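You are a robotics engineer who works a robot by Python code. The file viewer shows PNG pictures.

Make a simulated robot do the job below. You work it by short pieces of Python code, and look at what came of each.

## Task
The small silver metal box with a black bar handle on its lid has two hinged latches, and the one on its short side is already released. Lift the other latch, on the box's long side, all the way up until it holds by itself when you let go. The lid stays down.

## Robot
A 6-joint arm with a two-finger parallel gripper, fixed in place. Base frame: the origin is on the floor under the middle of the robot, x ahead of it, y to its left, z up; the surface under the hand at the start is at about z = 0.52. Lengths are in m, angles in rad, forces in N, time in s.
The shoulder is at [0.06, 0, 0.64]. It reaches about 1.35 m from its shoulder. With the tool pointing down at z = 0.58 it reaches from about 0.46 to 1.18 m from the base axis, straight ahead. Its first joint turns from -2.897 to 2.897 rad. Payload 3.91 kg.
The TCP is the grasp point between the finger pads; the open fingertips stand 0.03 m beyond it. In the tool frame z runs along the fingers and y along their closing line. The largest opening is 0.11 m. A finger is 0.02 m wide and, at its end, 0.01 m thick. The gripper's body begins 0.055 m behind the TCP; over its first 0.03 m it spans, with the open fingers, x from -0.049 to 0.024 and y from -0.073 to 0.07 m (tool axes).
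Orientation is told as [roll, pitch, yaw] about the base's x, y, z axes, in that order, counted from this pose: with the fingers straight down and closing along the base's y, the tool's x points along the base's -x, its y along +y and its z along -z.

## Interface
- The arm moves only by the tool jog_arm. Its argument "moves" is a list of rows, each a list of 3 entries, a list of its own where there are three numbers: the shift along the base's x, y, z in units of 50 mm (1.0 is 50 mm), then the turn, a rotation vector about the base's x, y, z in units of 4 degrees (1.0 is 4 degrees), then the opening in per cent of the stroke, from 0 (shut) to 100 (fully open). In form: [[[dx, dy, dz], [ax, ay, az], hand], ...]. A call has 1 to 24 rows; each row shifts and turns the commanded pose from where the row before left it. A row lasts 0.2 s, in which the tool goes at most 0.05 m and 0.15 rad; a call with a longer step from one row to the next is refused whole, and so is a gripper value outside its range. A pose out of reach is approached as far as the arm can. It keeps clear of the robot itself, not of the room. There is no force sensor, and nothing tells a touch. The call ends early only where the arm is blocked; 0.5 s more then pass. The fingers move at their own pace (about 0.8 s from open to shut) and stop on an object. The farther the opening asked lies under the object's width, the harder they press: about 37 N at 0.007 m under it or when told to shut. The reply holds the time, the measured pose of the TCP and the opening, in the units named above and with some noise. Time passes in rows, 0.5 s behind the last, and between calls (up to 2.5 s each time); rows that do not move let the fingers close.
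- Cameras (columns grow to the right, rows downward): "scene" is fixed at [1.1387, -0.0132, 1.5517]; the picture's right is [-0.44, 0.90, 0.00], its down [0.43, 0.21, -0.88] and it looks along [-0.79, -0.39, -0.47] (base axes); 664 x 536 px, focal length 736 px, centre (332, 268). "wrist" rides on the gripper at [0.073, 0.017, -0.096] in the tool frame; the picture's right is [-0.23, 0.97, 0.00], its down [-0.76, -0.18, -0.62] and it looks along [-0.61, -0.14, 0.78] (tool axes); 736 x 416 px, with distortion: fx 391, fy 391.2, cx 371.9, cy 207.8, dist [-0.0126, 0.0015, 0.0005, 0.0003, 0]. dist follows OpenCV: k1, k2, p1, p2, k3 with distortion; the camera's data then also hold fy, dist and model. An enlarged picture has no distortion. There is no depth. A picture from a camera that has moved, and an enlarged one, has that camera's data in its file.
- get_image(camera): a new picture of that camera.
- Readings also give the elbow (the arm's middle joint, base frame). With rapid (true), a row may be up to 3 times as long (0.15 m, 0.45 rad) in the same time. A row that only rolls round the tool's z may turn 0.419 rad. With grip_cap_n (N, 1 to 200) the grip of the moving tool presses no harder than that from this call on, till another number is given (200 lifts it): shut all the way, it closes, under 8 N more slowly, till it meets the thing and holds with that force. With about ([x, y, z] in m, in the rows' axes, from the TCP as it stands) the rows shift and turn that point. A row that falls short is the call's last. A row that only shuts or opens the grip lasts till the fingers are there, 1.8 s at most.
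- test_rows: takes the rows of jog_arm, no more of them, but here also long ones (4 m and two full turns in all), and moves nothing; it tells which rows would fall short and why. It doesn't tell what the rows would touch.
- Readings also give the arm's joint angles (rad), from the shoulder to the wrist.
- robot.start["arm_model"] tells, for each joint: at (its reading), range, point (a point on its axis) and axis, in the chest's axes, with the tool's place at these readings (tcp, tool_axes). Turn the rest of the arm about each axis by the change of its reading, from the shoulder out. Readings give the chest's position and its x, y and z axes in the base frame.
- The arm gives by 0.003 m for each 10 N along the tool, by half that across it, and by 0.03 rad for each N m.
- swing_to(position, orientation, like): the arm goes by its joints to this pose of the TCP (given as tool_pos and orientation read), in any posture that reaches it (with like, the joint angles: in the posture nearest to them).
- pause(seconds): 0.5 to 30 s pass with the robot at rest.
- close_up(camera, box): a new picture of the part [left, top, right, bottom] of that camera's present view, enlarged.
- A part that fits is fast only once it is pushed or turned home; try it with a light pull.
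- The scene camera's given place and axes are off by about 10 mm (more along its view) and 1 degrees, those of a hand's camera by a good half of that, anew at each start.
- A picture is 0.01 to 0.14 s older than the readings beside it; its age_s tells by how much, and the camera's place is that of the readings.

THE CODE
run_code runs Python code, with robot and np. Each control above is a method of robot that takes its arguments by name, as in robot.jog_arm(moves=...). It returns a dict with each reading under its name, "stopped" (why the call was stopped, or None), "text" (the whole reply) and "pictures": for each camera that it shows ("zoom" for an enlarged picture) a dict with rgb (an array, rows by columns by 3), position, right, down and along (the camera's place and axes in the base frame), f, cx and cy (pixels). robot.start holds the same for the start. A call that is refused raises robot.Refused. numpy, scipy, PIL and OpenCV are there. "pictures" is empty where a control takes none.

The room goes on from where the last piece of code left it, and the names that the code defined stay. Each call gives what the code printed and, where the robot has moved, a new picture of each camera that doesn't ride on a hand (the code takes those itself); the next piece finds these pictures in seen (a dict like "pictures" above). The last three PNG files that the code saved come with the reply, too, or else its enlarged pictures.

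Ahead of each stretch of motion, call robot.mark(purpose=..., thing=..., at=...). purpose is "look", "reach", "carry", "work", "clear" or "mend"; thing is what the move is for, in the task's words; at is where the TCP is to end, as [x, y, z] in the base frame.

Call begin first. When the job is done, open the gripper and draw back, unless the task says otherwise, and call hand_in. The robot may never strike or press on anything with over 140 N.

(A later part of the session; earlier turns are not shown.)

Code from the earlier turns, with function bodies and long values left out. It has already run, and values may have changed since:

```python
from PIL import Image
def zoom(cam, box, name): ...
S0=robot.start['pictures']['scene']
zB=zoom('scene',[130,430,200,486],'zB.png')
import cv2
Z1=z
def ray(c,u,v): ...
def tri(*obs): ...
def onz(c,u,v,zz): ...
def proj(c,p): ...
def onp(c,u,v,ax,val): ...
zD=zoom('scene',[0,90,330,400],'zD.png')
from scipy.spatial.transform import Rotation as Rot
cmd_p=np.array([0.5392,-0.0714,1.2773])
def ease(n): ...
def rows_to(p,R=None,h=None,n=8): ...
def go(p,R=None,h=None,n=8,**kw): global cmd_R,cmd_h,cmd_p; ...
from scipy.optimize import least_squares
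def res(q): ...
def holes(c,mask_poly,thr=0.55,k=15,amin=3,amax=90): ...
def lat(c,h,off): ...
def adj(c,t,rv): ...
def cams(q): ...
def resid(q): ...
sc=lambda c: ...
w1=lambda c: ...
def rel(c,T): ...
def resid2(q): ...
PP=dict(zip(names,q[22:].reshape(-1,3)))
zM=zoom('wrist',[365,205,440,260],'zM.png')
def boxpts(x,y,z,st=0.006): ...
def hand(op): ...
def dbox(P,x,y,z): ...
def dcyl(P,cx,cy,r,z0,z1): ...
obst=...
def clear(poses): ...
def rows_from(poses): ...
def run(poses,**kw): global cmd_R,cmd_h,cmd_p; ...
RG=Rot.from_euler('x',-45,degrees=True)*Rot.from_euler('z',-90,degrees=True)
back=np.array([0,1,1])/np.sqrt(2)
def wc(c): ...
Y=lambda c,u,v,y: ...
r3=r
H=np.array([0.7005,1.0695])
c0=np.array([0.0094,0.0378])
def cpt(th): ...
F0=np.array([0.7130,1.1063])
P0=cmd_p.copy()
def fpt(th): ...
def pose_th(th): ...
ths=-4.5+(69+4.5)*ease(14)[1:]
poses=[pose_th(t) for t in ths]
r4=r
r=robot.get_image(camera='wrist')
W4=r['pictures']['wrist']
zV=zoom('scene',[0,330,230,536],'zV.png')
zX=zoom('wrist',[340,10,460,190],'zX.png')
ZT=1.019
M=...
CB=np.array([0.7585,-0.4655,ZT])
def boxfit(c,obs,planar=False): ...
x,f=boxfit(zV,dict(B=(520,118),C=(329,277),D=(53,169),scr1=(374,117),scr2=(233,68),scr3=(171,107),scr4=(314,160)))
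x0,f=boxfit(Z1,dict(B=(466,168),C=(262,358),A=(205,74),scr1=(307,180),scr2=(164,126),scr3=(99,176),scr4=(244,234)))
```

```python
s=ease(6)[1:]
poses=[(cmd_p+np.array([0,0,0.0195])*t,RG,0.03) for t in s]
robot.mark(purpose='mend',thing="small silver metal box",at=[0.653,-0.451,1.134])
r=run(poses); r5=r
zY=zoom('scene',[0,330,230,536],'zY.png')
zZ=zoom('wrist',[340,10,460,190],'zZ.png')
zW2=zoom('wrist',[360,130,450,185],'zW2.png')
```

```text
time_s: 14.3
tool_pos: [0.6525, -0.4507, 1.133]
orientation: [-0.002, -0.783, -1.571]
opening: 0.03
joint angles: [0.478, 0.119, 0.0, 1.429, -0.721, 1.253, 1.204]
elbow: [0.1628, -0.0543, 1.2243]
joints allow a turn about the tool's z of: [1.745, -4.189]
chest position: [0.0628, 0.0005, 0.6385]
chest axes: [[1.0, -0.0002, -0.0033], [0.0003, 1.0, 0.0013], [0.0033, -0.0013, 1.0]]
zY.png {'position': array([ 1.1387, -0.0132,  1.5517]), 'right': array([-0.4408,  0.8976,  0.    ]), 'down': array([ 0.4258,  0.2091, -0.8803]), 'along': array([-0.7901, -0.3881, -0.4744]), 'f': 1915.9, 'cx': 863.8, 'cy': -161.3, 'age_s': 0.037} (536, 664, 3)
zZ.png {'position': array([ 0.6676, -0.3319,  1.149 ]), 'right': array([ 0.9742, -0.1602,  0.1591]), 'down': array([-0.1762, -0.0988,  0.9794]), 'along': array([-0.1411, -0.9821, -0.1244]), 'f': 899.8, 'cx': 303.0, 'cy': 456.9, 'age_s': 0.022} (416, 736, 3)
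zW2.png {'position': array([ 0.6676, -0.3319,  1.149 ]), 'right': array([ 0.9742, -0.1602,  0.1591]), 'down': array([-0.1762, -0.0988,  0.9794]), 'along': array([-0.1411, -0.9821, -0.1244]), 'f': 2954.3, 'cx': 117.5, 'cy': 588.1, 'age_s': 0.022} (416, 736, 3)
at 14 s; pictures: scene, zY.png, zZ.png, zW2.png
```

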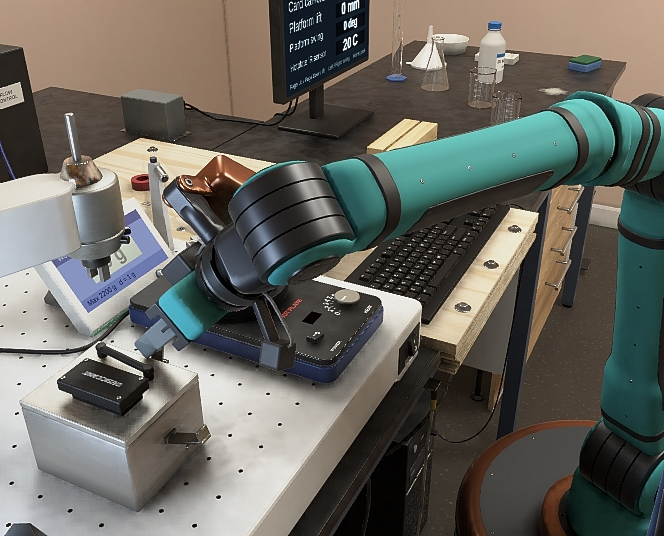

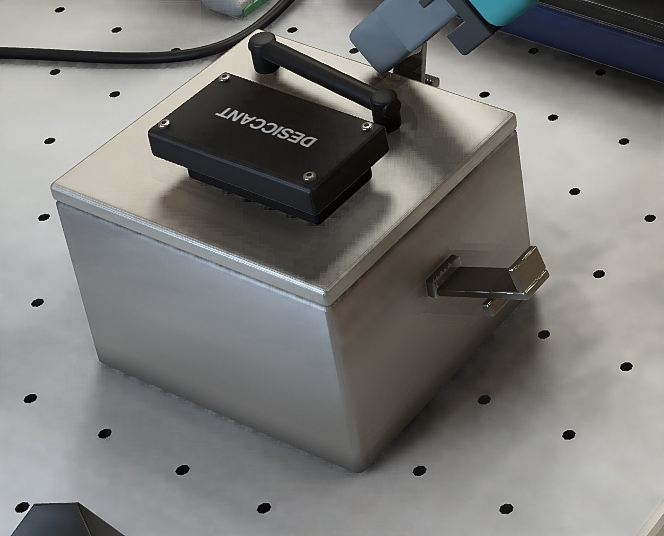

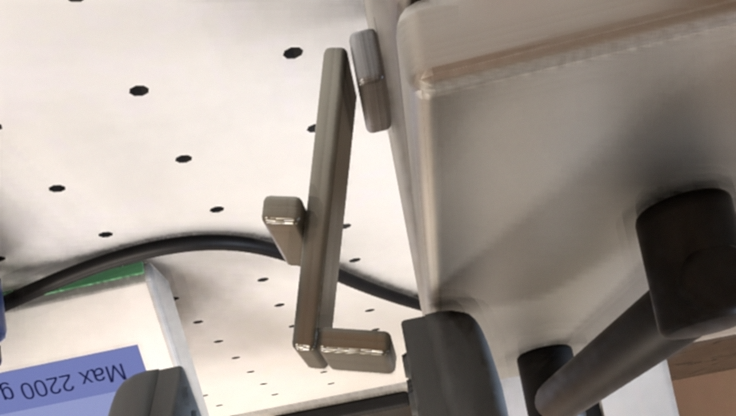

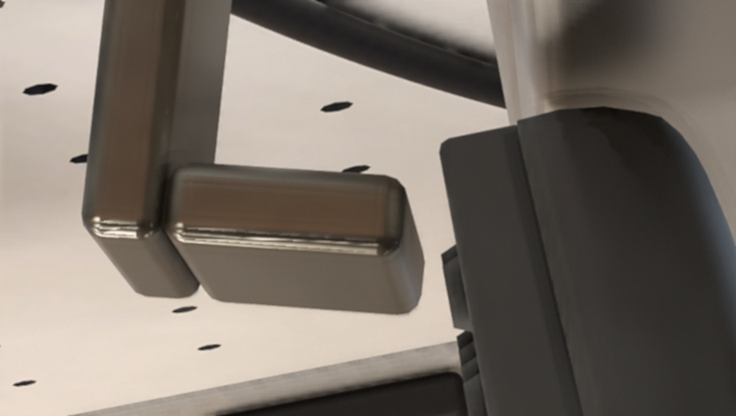

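```python
x,f=boxfit(zY,dict(B=(514,116),C=(328,291),D=(52,188),scr1=(367,126),scr2=(225,76),scr3=(162,121),scr4=(309,176)))
print(x[:3]-x0[:3],np.degrees(x[3:]-x0[3:]),f)
yl=-0.4587+(x[1]-x0[1])
L={n:Y(zZ,u,v,yl) for n,(u,v) in dict(arm_bot_out=(326,48),arm_bot_in=(346,49),arm_top_out=(293,346),hook_tip_top=(389,353),hook_tip_bot=(390,333),blk_a=(352,32),blk_b=(380,80)).items()}
for n in L: print(n,L[n])
d=L['arm_top_out']-L['arm_bot_out']; print('angle',np.degrees(np.arctan2(-d[0],d[2])),np.linalg.norm(d))
print('lid corner',Y(zZ,424,88,-0.4037+x[1]-x0[1]),Y(zZ,432,102,-0.4037+x[1]-x0[1]))
print('finger',Y(zZ,402,321,-0.465),Y(zZ,425,316,-0.465),Y(zZ,452,311,-0.465))
```

```text
[-0.0318 -0.0017 -0.0006] [ 0.28   -0.1525  0.8137] [ 0.3 -1.3 -1.3  0.2 -1.8 -1.9  0.2 -0.5 -0.3  1.4  2.5  2.6  0.5 -0.6]
arm_bot_out [ 0.6648 -0.4604  1.0675]
arm_bot_in [ 0.6675 -0.4604  1.0684]
arm_top_out [ 0.6532 -0.4604  1.1082]
hook_tip_top [ 0.6657 -0.4604  1.1118]
hook_tip_bot [ 0.6663 -0.4604  1.1091]
blk_a [ 0.6687 -0.4604  1.0662]
blk_b [ 0.6713 -0.4604  1.074 ]
angle 15.878230098465641 0.04230770397675416
lid corner [ 0.6727 -0.4054  1.1057] [ 0.6731 -0.4054  1.1069]
finger [ 0.6682 -0.465   1.1066] [ 0.6714 -0.465   1.1066] [ 0.6751 -0.465   1.1067]
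at 14 s; pictures: none, as the robot has not moved
```

```python
s=ease(5)[1:]
poses=[(cmd_p+np.array([-0.010*max(0,(t-0.1)/0.9),0,0.0013*min(1,t*6)]),RG,0.03) for t in s]
robot.mark(purpose='work',thing="latch on the box's long side",at=[0.6425,-0.451,1.1343])
r=run(poses); r6=r
zY2=zoom('scene',[0,330,230,536],'zY2.png')
zZ2=zoom('wrist',[360,10,480,190],'zZ2.png')
zW3=zoom('wrist',[365,125,455,180],'zW3.png')
```

```text
time_s: 15.6
tool_pos: [0.6415, -0.4505, 1.1355]
orientation: [0.0, -0.783, -1.571]
opening: 0.03
joint angles: [0.485, 0.103, 0.0, 1.447, -0.719, 1.25, 1.199]
elbow: [0.1536, -0.0538, 1.2247]
joints allow a turn about the tool's z of: [1.745, -4.189]
chest position: [0.0628, 0.0006, 0.6385]
chest axes: [[1.0, 0.0, -0.0032], [0.0, 1.0, 0.0013], [0.0032, -0.0013, 1.0]]
zY2.png {'position': array([ 1.1387, -0.0132,  1.5517]), 'right': array([-0.4408,  0.8976,  0.    ]), 'down': array([ 0.4258,  0.2091, -0.8803]), 'along': array([-0.7901, -0.3881, -0.4744]), 'f': 1915.9, 'cx': 863.8, 'cy': -161.3, 'age_s': 0.018} (536, 664, 3)
zZ2.png {'position': array([ 0.6575, -0.3319,  1.1503]), 'right': array([ 0.9745, -0.1587,  0.1592]), 'down': array([-0.176 , -0.0982,  0.9795]), 'along': array([-0.1398, -0.9824, -0.1236]), 'f': 899.4, 'cx': 256.9, 'cy': 456.9, 'age_s': 0.036} (416, 736, 3)
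zW3.png {'position': array([ 0.6575, -0.3319,  1.1503]), 'right': array([ 0.9745, -0.1587,  0.1592]), 'down': array([-0.176 , -0.0982,  0.9795]), 'along': array([-0.1398, -0.9824, -0.1236]), 'f': 2954.3, 'cx': 79.7, 'cy': 626.1, 'age_s': 0.036} (416, 736, 3)
at 16 s; pictures: scene, zY2.png, zZ2.png, zW3.png
```

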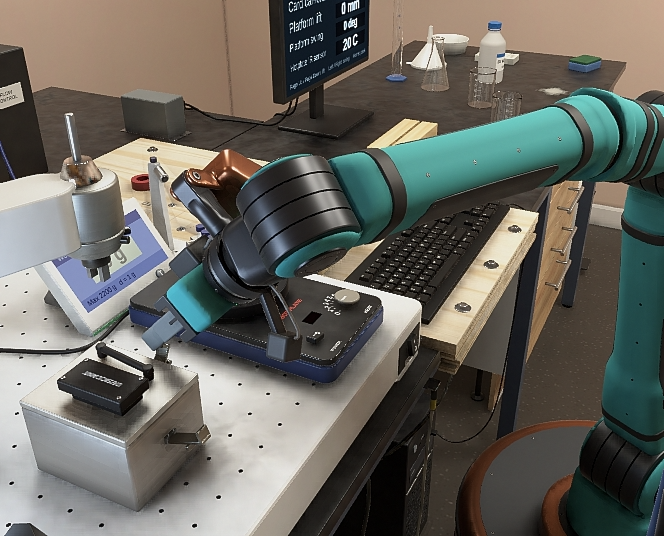

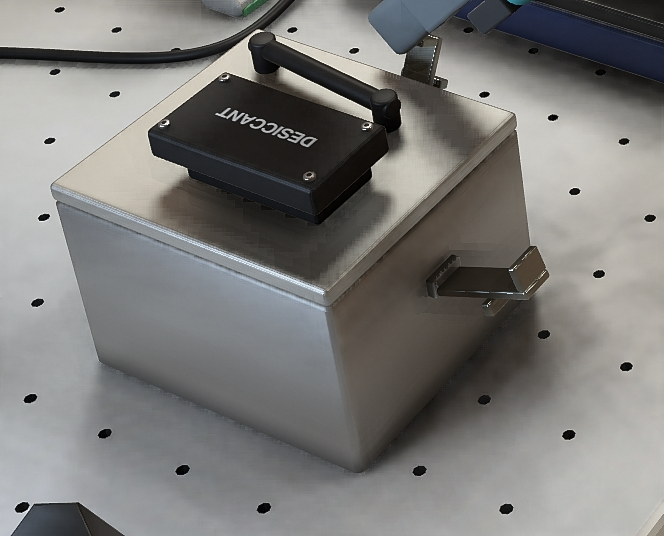

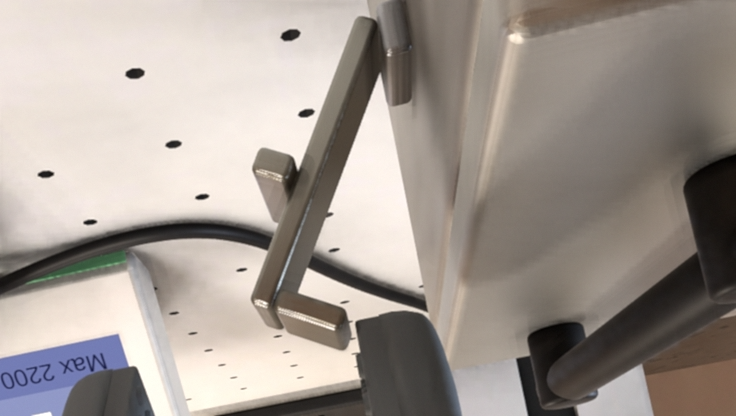

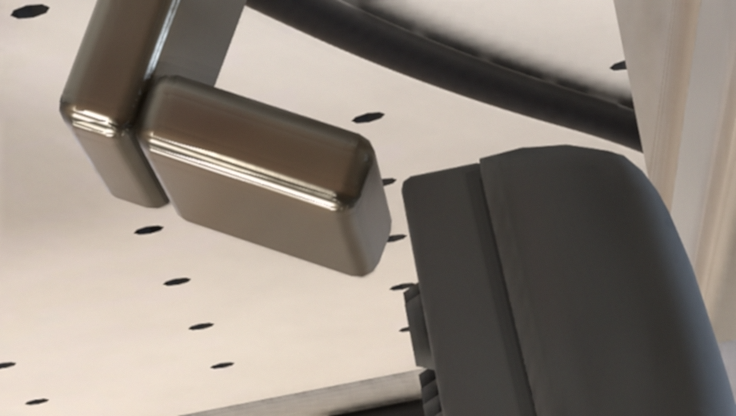

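```python
yl=-0.4604
L={n:Y(zZ2,u,v,yl) for n,(u,v) in dict(arm_bot_out=(358,15),arm_top_out=(251,298),hook_tip_top=(338,332),hook_tip_bot=(347,310)).items()}
for n in L: print(n,L[n])
d=L['arm_top_out']-L['arm_bot_out']; th_now=np.degrees(np.arctan2(-d[0],d[2])); print('angle',th_now)
H=np.array([0.6657,1.0693]); c0=np.array([0.0117,0.038]); print(cpt(th_now))
fc=Y(zZ2,380,315,-0.465); print('finger',Y(zZ2,356,321,-0.465),fc)
P0=cmd_p.copy(); cn=cpt(th_now); ov0=cn[1]-fc[2]; print('overlap',ov0)
def pose_th(th):
    c=cpt(th); ov=np.interp(th,[th_now,th_now+12,90],[ov0,0.0045,0.0045])
    return (P0+[c[0]-cn[0],0,c[1]-ov-fc[2]],RG,0.03)
ths=th_now+(69-th_now)*ease(10)[1:]
poses=[pose_th(t) for t in ths]
obst['box']=lambda P:dbox(P,(0.6725,0.7795),(-0.53,-0.405),(1.019,1.1065))
obst['handle']=lambda P:dbox(P,(0.69,0.706),(-0.51,-0.434),(1.1,1.121))
obst['desic']=lambda P:dbox(P,(0.721,0.76),(-0.497,-0.424),(1.1,1.131))
obst['latch2']=lambda P:dbox(P,(0.716,0.736),(-0.405,-0.359),(1.06,1.095))
# hot plate, from the calibrated pictures
print('plate base',[onz(sc(S0),u,v,1.019) for u,v in ((131,326),(325,385))],'top',tri((sc(S0),130,312),(wc(W4),486/2,318/2)))
print('rack corners',[onz(sc(zD),u,v,1.105) for u,v in ((322,262),(390,338),(478,315))])
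print('rack near corner',tri((sc(zD),322,263),(wc(W4),252/2,532/2)))
print(np.array([p[0] for p in poses])); print(clear(poses))
```

```text
arm_bot_out [ 0.6662 -0.4604  1.067 ]
arm_top_out [ 0.6449 -0.4604  1.1032]
hook_tip_top [ 0.6556 -0.4604  1.1102]
hook_tip_bot [ 0.6573 -0.4604  1.1075]
angle 30.40825318476573
[0.6566 1.108 ]
finger [ 0.6583 -0.465   1.1081] [ 0.6616 -0.465   1.1079]
overlap 9.506688145233255e-05
plate base [array([ 0.5431, -0.6142,  1.019 ]), array([ 0.5383, -0.3376,  1.019 ])] top (array([ 0.5459, -0.6072,  1.0463]), [0.0023, 0.0023])
rack corners [array([ 0.4521, -0.5845,  1.105 ]), array([ 0.5224, -0.4755,  1.105 ]), array([ 0.469 , -0.4384,  1.105 ])]
rack near corner (array([ 0.4611, -0.5774,  1.1098]), [0.0003, 0.0003])
[[ 0.6436 -0.4516  1.1334]
 [ 0.6416 -0.4516  1.1318]
 [ 0.6388 -0.4516  1.1292]
 [ 0.6354 -0.4516  1.1263]
 [ 0.632  -0.4516  1.1244]
 [ 0.6288 -0.4516  1.1221]
 [ 0.626  -0.4516  1.1197]
 [ 0.6239 -0.4516  1.1175]
 [ 0.6226 -0.4516  1.116 ]
 [ 0.6221 -0.4516  1.1154]]
{'head': (0.0267, 'copper', 0), 'n9arm': (0.0329, 'copper', 0), 'box': (0.0039, 'tipP', 0), 'handle': (0.0148, 'fingP', 0), 'desic': (0.0347, 'body', 3), 'latch2': (0.0405, 'cam', 0), 'hotplate': (-0.0082, 'body', 9), 'table': (0.0681, 'tipP', 9)}
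at 16 s; pictures: none, as the robot has not moved
```

```python
obst['hotplate']=lambda P:np.minimum(dbox(P,(0.39,0.552),(-0.62,-0.33),(1.0,1.078)),dbox(P,(0.40,0.527),(-0.59,-0.43),(1.0,1.14)))
print(clear(poses))
robot.mark(purpose='work',thing="latch on the box's long side",at=[0.620,-0.451,1.116])
r=run(poses); r7=r
zY3=zoom('scene',[0,330,230,536],'zY3.png')
zZ3=zoom('wrist',[350,40,540,200],'zZ3.png')
```

```text
{'head': (0.0267, 'copper', 0), 'n9arm': (0.0329, 'copper', 0), 'box': (0.0039, 'tipP', 0), 'handle': (0.0148, 'fingP', 0), 'desic': (0.0347, 'body', 3), 'latch2': (0.0405, 'cam', 0), 'hotplate': (0.0315, 'body', 9), 'table': (0.0681, 'tipP', 9)}
time_s: 17.8
tool_pos: [0.6197, -0.4508, 1.1163]
orientation: [-0.002, -0.783, -1.571]
opening: 0.0303
joint angles: [0.501, 0.068, 0.0, 1.522, -0.724, 1.208, 1.215]
elbow: [0.1364, -0.0394, 1.2291]
joints allow a turn about the tool's z of: [1.745, -4.189]
chest position: [0.0628, 0.0006, 0.6385]
chest axes: [[1.0, 0.0, -0.0031], [0.0, 1.0, 0.0012], [0.0031, -0.0012, 1.0]]
zY3.png {'position': array([ 1.1387, -0.0132,  1.5517]), 'right': array([-0.4408,  0.8976,  0.    ]), 'down': array([ 0.4258,  0.2091, -0.8803]), 'along': array([-0.7901, -0.3881, -0.4744]), 'f': 1915.9, 'cx': 863.8, 'cy': -161.3, 'age_s': 0.03} (536, 664, 3)
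zZ3.png {'position': array([ 0.6362, -0.333 ,  1.1318]), 'right': array([ 0.9742, -0.1596,  0.1596]), 'down': array([-0.1768, -0.0997,  0.9792]), 'along': array([-0.1404, -0.9821, -0.1253]), 'f': 1011.6, 'cx': 177.8, 'cy': 436.0, 'age_s': 0.049} (416, 736, 3)
at 18 s; pictures: scene, zY3.png, zZ3.png
```

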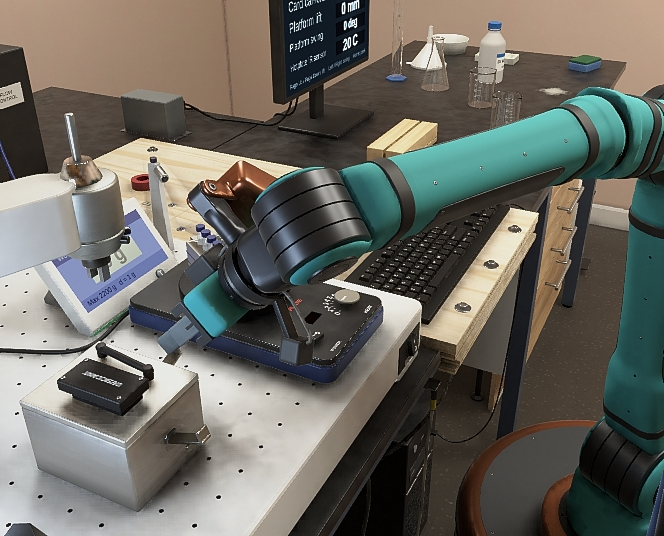

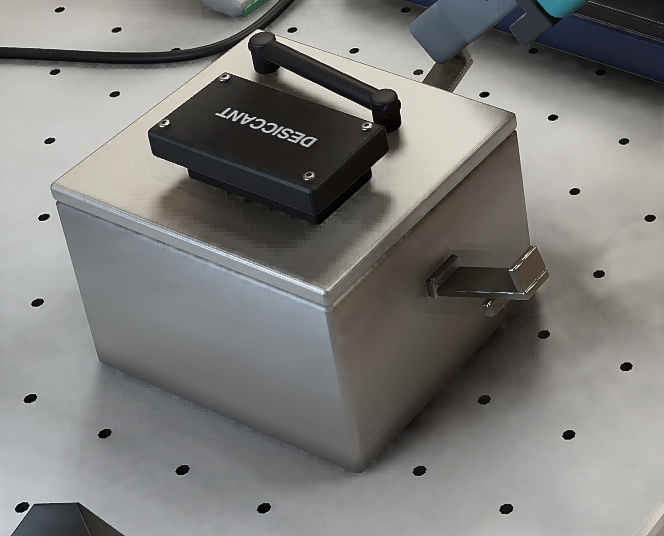

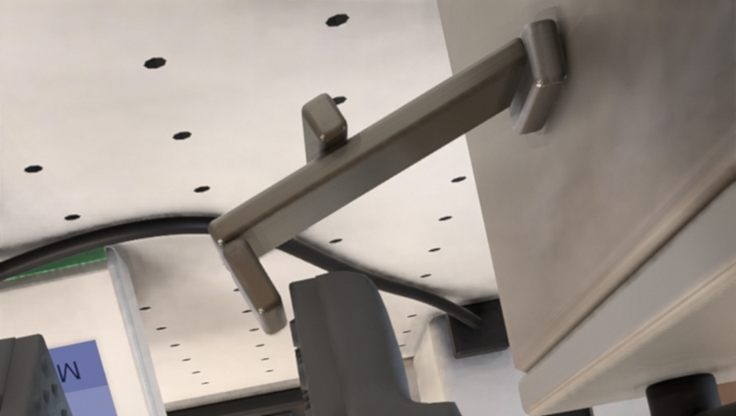

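```python
def ang(c,a,b,y=yl):
    A,B=Y(c,*a,y),Y(c,*b,y); d=B-A; return round(float(np.degrees(np.arctan2(-d[0],d[2]))),1),A,B
print('now',ang(zZ3,(518,37),(210,224)))
ths=69+(77-69)*ease(4)[1:]
poses=[pose_th(t) for t in ths]; print(poses[-1][0]-cmd_p)
robot.mark(purpose='work',thing="latch on the box's long side",at=[float(x) for x in np.array(r7['tool_pos'])+poses[-1][0]-cmd_p])
r=run(poses); r8=r
zY4=zoom('scene',[0,330,230,536],'zY4.png')
zZ4=zoom('wrist',[350,40,540,200],'zZ4.png')
```

```text
now (70.0, array([ 0.6679, -0.4604,  1.0676]), array([ 0.629 , -0.4604,  1.0818]))
[-0.0031  0.     -0.0046]
time_s: 19.0
tool_pos: [0.617, -0.4509, 1.1111]
orientation: [0.002, -0.784, -1.568]
opening: 0.0305
joint angles: [0.504, 0.063, 0.0, 1.538, -0.724, 1.196, 1.218]
elbow: [0.1319, -0.0443, 1.2276]
joints allow a turn about the tool's z of: [1.745, -4.189]
chest position: [0.0629, 0.0006, 0.6385]
chest axes: [[1.0, 0.0, -0.0033], [0.0, 1.0, 0.0012], [0.0033, -0.0012, 1.0]]
zY4.png {'position': array([ 1.1387, -0.0132,  1.5517]), 'right': array([-0.4408,  0.8976,  0.    ]), 'down': array([ 0.4258,  0.2091, -0.8803]), 'along': array([-0.7901, -0.3881, -0.4744]), 'f': 1915.9, 'cx': 863.8, 'cy': -161.3, 'age_s': 0.044} (536, 664, 3)
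zZ4.png {'position': array([ 0.6344, -0.3317,  1.1267]), 'right': array([ 0.9743, -0.1584,  0.1601]), 'down': array([-0.177 , -0.0986,  0.9792]), 'along': array([-0.1394, -0.9824, -0.1241]), 'f': 1011.6, 'cx': 177.8, 'cy': 436.0, 'age_s': 0.029} (416, 736, 3)
at 19 s; pictures: scene, zY4.png, zZ4.png
```

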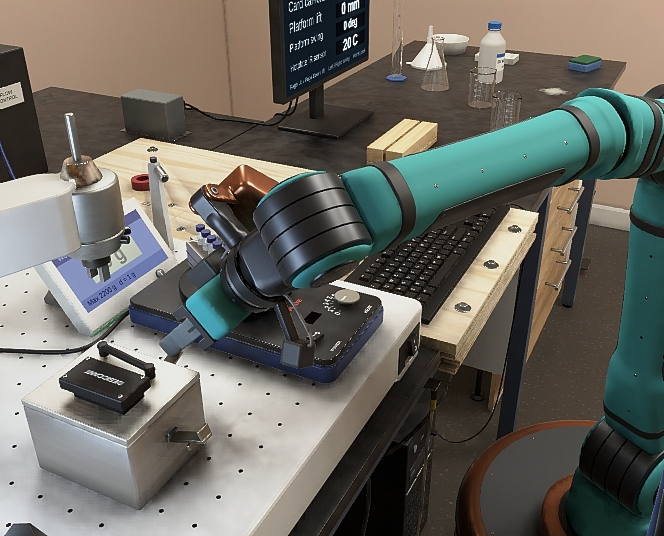

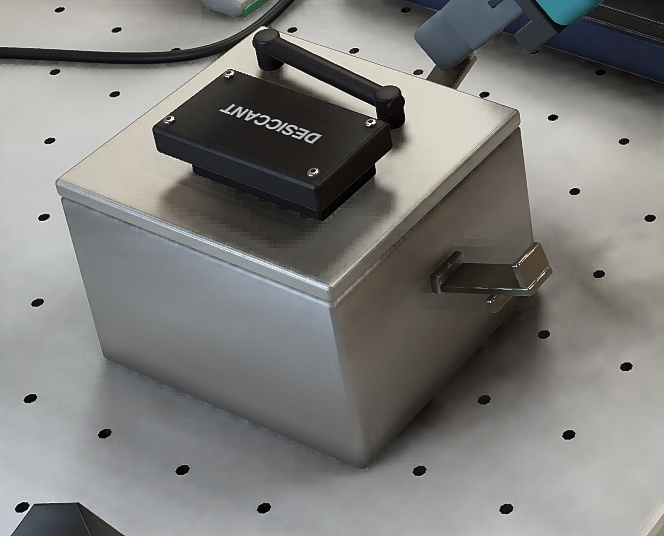

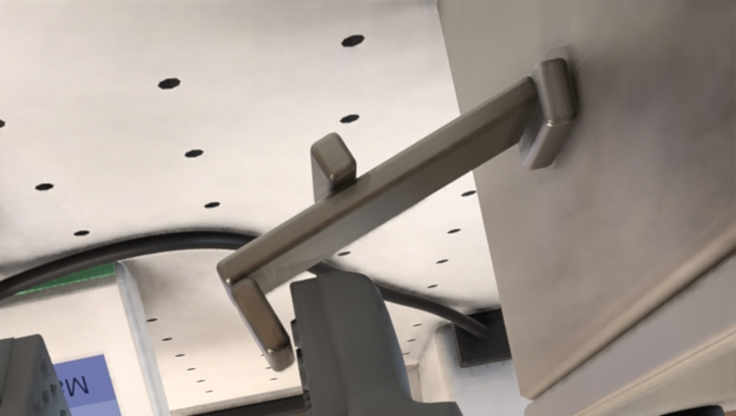

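```python
print('now',ang(zZ4,(527,77),(218,267)))
A=onp(w1(zM),203,165,0,0.7517); B=onp(w1(zM),532,184,0,0.7517); print('released (wrist)',A,B,np.degrees(np.arctan2(B[1]-A[1],B[2]-A[2])))
A=onp(sc(zB),162,354,0,0.7652); B=onp(sc(zB),488,378,0,0.7652); print('released (scene)',A,B,np.degrees(np.arctan2(B[1]-A[1],B[2]-A[2])))
x,f=boxfit(zY4,dict(B=(518,112),C=(332,287),D=(57,184),scr1=(371,122),scr2=(229,73),scr3=(167,118),scr4=(313,172)))
print(x[:3]-x0[:3],np.degrees(x[3:]-x0[3:]),f)
print('finger corner',Y(zZ4,320,275,-0.465),'back',Y(zZ4,395,350,-0.457),'step',Y(zZ4,455,403,-0.444))
print('lid far corner',Y(zZ4,530,401,-0.5295))
```

```text
now (69.5, array([ 0.6666, -0.4604,  1.0671]), array([ 0.6272, -0.4604,  1.0819]))
released (wrist) [ 0.7517 -0.3986  1.0668] [ 0.7517 -0.3583  1.0812] 70.3325279747362
released (scene) [ 0.7652 -0.3986  1.0658] [ 0.7652 -0.3587  1.0805] 69.78980646871346
[-0.034  -0.0011 -0.0002] [0.4182 0.0211 0.6721] [ 0.1 -1.1 -1.1  0.1 -1.7 -1.3  0.1 -0.2  0.1  1.   2.   2.1  0.5 -0.4]
finger corner [ 0.6391 -0.465   1.0841] back [ 0.6454 -0.457   1.0964] step [ 0.6488 -0.444   1.105 ]
lid far corner [ 0.6735 -0.5295  1.0975]
at 19 s; pictures: none, as the robot has not moved
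```

```python
s=ease(14)[1:]; P1=cmd_p.copy()
poses=[]
for t in s:
    dx=0.0495*t
    poses.append((P1+[dx,0,0.006*float(np.clip((dx-0.0025)/0.008,0,1))],RG,0.03+0.02*float(np.clip(dx/0.012,0,1))))
print(np.array([np.r_[p[0],p[2]] for p in poses]))
print({k:v for k,v in clear(poses).items() if k in('head','n9arm','hotplate','table')})
robot.mark(purpose='mend',thing="small silver metal box",at=[0.6665,-0.451,1.117])
r=run(poses); r9=r
zY5=zoom('scene',[0,330,230,536],'zY5.png')
zZ5=zoom('wrist',[300,30,520,210],'zZ5.png')
```

```text
[[ 0.6198 -0.4516  1.1108  0.0312]
 [ 0.6218 -0.4516  1.111   0.0346]
 [ 0.6249 -0.4516  1.1133  0.0397]
 [ 0.6288 -0.4516  1.1163  0.0464]
 [ 0.6335 -0.4516  1.1168  0.05  ]
 [ 0.6385 -0.4516  1.1168  0.05  ]
 [ 0.6438 -0.4516  1.1168  0.05  ]
 [ 0.649  -0.4516  1.1168  0.05  ]
 [ 0.6541 -0.4516  1.1168  0.05  ]
 [ 0.6587 -0.4516  1.1168  0.05  ]
 [ 0.6627 -0.4516  1.1168  0.05  ]
 [ 0.6658 -0.4516  1.1168  0.05  ]
 [ 0.6678 -0.4516  1.1168  0.05  ]
 [ 0.6685 -0.4516  1.1168  0.05  ]]
{'head': (0.0234, 'copper', 7), 'n9arm': (0.0328, 'copper', 7), 'hotplate': (0.0275, 'body', 0), 'table': (0.0635, 'tipP', 0)}
time_s: 22.2
tool_pos: [0.665, -0.4496, 1.1179]
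orientation: [-0.005, -0.783, -1.566]
opening: 0.05
joint angles: [0.469, 0.138, 0.0, 1.433, -0.726, 1.244, 1.225]
elbow: [0.1748, -0.0554, 1.2216]
joints allow a turn about the tool's z of: [1.745, -4.189]
chest position: [0.0628, 0.0006, 0.6385]
chest axes: [[1.0, 0.0, -0.0032], [0.0, 1.0, 0.0013], [0.0032, -0.0013, 1.0]]
zY5.png {'position': array([ 1.1387, -0.0132,  1.5517]), 'right': array([-0.4408,  0.8976,  0.    ]), 'down': array([ 0.4258,  0.2091, -0.8803]), 'along': array([-0.7901, -0.3881, -0.4744]), 'f': 1915.9, 'cx': 863.8, 'cy': -161.3, 'age_s': 0.038} (536, 664, 3)
zZ5.png {'position': array([ 0.6815, -0.3308,  1.1345]), 'right': array([ 0.9746, -0.16  ,  0.1569]), 'down': array([-0.1743, -0.1009,  0.9795]), 'along': array([-0.1409, -0.9819, -0.1262]), 'f': 899.4, 'cx': 279.9, 'cy': 410.8, 'age_s': 0.023} (416, 736, 3)
at 22 s; pictures: scene, zY5.png, zZ5.png
```

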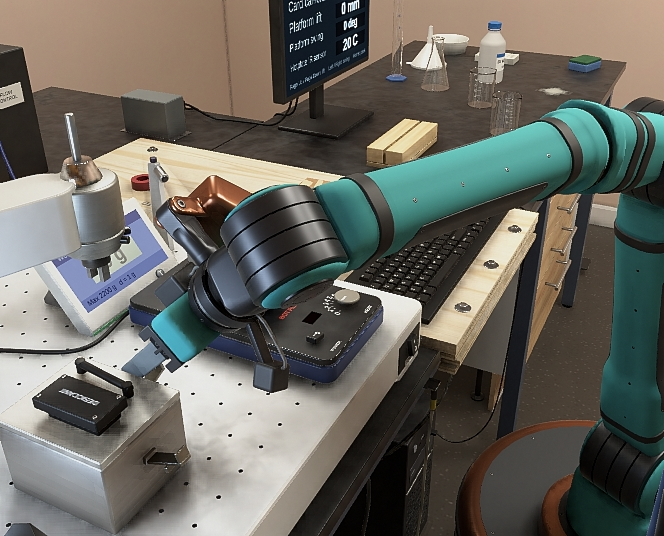

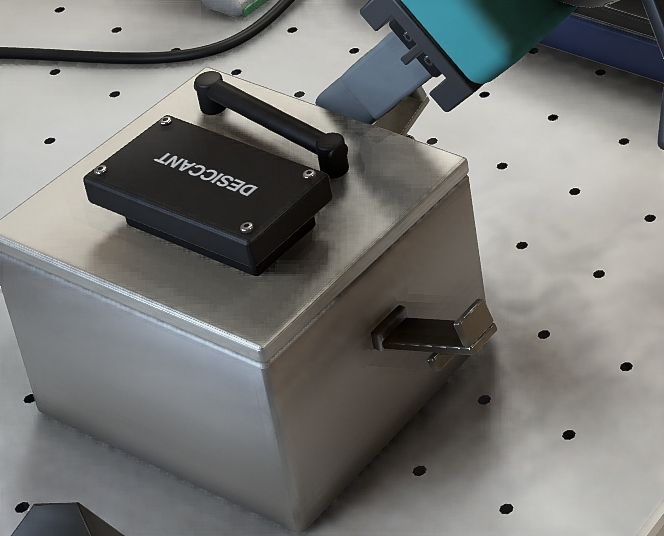

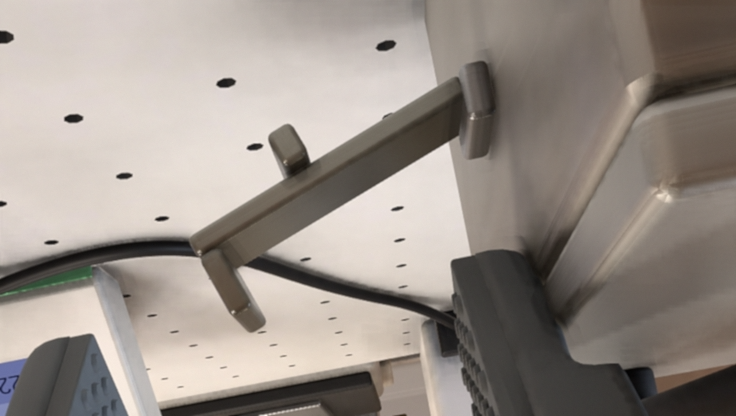

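```python
print('angle',ang(zZ5,(455,77),(191,240)))
obst['box']=lambda P:dbox(P,(0.7025,0.81),(-0.53,-0.404),(1.019,1.1065))
obst['handle']=lambda P:dbox(P,(0.718,0.738),(-0.51,-0.432),(1.1,1.121))
obst['desic']=lambda P:dbox(P,(0.751,0.79),(-0.497,-0.422),(1.1,1.131))
obst['latch2']=lambda P:dbox(P,(0.746,0.766),(-0.405,-0.357),(1.06,1.095))
obst['latch1']=lambda P:dbox(P,(0.656,0.669),(-0.476,-0.458),(1.06,1.097))
s=ease(12)[1:]; P1=cmd_p.copy(); poses=[]
for t in s:
    dd=0.13*t
    dx=-0.005*min(1,dd/0.003)-0.01*t
    poses.append((P1+np.array([dx,0,0])+back*max(0,dd-0.002),RG,0.05+0.06*float(np.clip((dd-0.055)/0.06,0,1))))
print(clear([(p-[0.003,0,0],R,o) for p,R,o in poses]))
print(robot.test_rows(moves=rows_from(poses))['text'])
robot.mark(purpose='clear',thing="latch on the box's long side",at=[float(x) for x in poses[-1][0]])
r=run(poses)
zY6=zoom('scene',[0,330,230,536],'zY6.png')
r=robot.get_image(camera='wrist'); W6=r['pictures']['wrist']
Image.fromarray(cv2.resize(W6['rgb'],None,fx=2,fy=2,interpolation=cv2.INTER_CUBIC)).save('w6.png')
zY7=zoom('scene',[105,345,185,410],'zY7.png')
```

```text
angle (69.6, array([ 0.697 , -0.4604,  1.0679]), array([ 0.6574, -0.4604,  1.0826]))
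{'head': (0.024, 'copper', 0), 'n9arm': (0.0332, 'copper', 0), 'box': (0.0015, 'fingP', 0), 'handle': (0.0149, 'fingP', 0), 'desic': (0.0299, 'body', 0), 'latch2': (0.0435, 'cam', 0), 'hotplate': (0.0656, 'body', 0), 'table': (0.0699, 'tipP', 0), 'latch1': (0.0158, 'tipP', 1)}
every row is in reach
time_s: 25.0
tool_pos: [0.6517, -0.3601, 1.2092]
orientation: [-0.001, -0.787, -1.57]
opening: 0.1101
joint angles: [0.351, 0.077, 0.0, 1.34, -0.735, 1.436, 1.213]
elbow: [0.1467, -0.0313, 1.2261]
joints allow a turn about the tool's z of: [1.745, -4.189]
chest position: [0.0628, 0.0008, 0.6385]
chest axes: [[1.0, 0.0, -0.0032], [0.0, 1.0, 0.0009], [0.0032, -0.0009, 1.0]]
zY6.png {'position': array([ 1.1387, -0.0132,  1.5517]), 'right': array([-0.4408,  0.8976,  0.    ]), 'down': array([ 0.4258,  0.2091, -0.8803]), 'along': array([-0.7901, -0.3881, -0.4744]), 'f': 1915.9, 'cx': 863.8, 'cy': -161.3, 'age_s': 0.016} (536, 664, 3)
zY7.png {'position': array([ 1.1387, -0.0132,  1.5517]), 'right': array([-0.4408,  0.8976,  0.    ]), 'down': array([ 0.4258,  0.2091, -0.8803]), 'along': array([-0.7901, -0.3881, -0.4744]), 'f': 6071.8, 'cx': 1874.0, 'cy': -635.0, 'age_s': 0.016} (536, 664, 3)
at 25 s; pictures: scene, zY6.png, w6.png, zY7.png
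```

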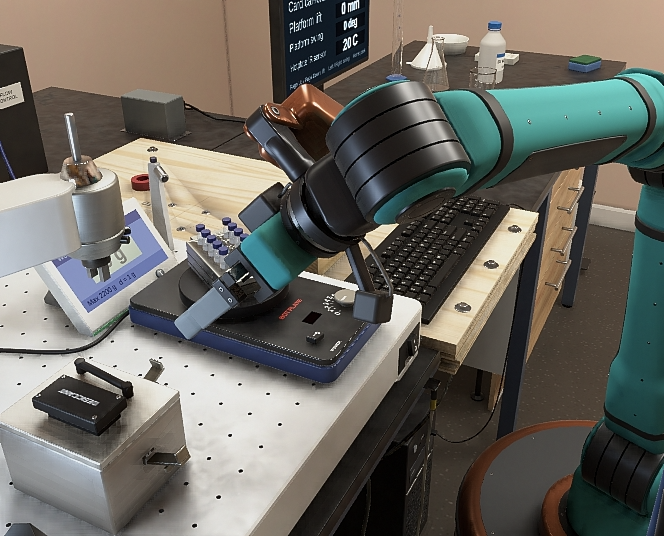

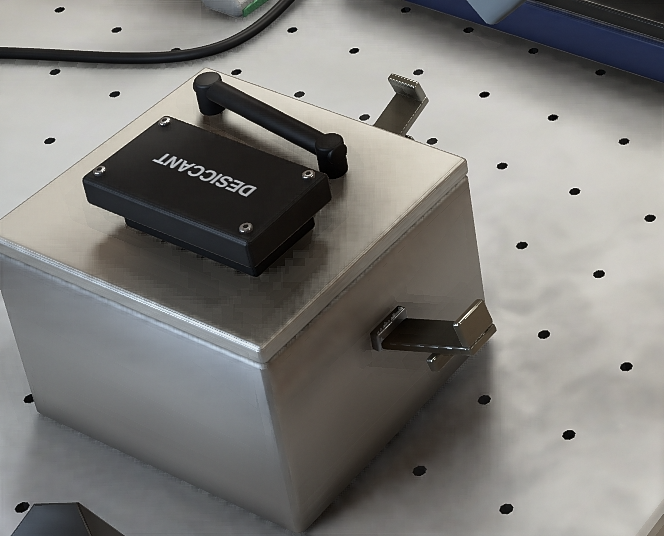

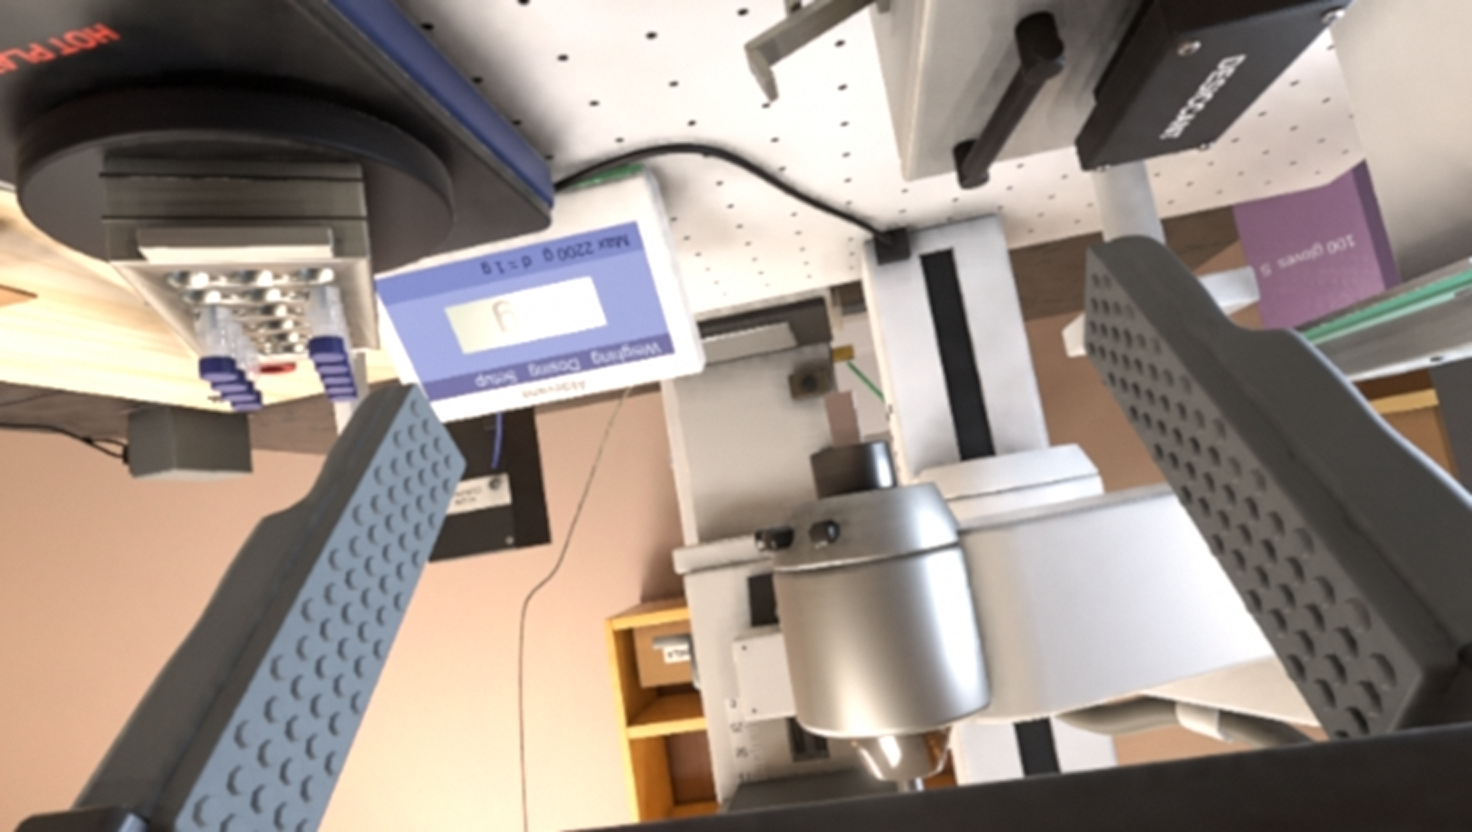

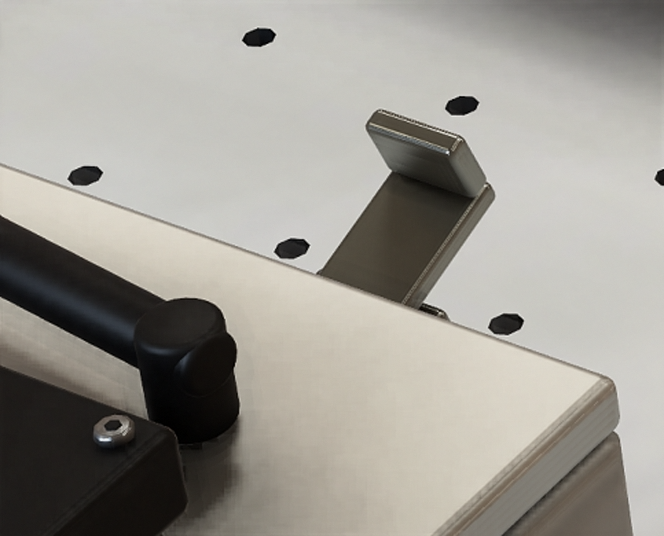

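```python
x,f=boxfit(zY6,dict(B=(466,159),C=(262,348),A=(206,69),scr1=(308,174),scr2=(165,121),scr3=(100,170),scr4=(245,228)))
print(x[:3]-x0[:3],np.degrees(x[3:]-x0[3:]),f)
A,B=onp(sc(zY7),409,305,1,-0.4610),onp(sc(zY7),486,187,1,-0.4610); d=B-A
print('latch angle',np.degrees(np.arctan2(-d[0],d[2])),B)
```

```text
[-0.004  -0.0021 -0.0007] [0.4265 0.4058 0.014 ] [-0.4 -0.2 -0.9  1.  -0.3  0.1  0.4 -0.5  0.4 -0.1  0.2  0.5  0.6 -0.7]
latch angle 66.81137679948694 [ 0.6593 -0.461   1.0835]
at 25 s; pictures: none, as the robot has not moved
```

```python
zF2=zoom('wrist',[360,0,470,62],'zF2.png')
for nm,p in dict(outer_top=[0.6574,-0.4604,1.0826],outer_mid=[0.6772,-0.4604,1.0752],outer_bot=[0.697,-0.4604,1.0679]).items(): print(nm,proj(wc(zF2),np.array(p)))
```

```text
zF2.png {'position': array([ 0.6688, -0.2427,  1.2252]), 'right': array([ 0.9738, -0.1606,  0.1608]), 'down': array([-0.1776, -0.0964,  0.9793]), 'along': array([-0.1418, -0.9823, -0.1224]), 'f': 2596.2, 'cx': 80.7, 'cy': 1386.0, 'age_s': 0.034} (416, 736, 3)
outer_top [ 61.0588 140.8894]
outer_mid [273.9694   2.7988]
outer_bot [ 490.448  -136.3867]
at 25 s; pictures: zF2.png
```

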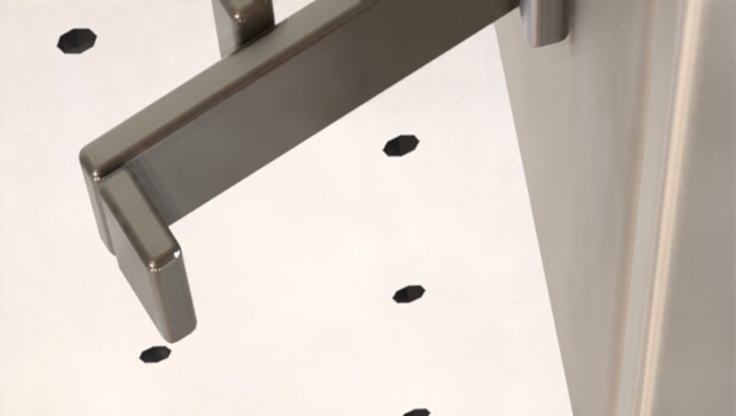

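Request:
hand_in()

```text
Handed in.
```

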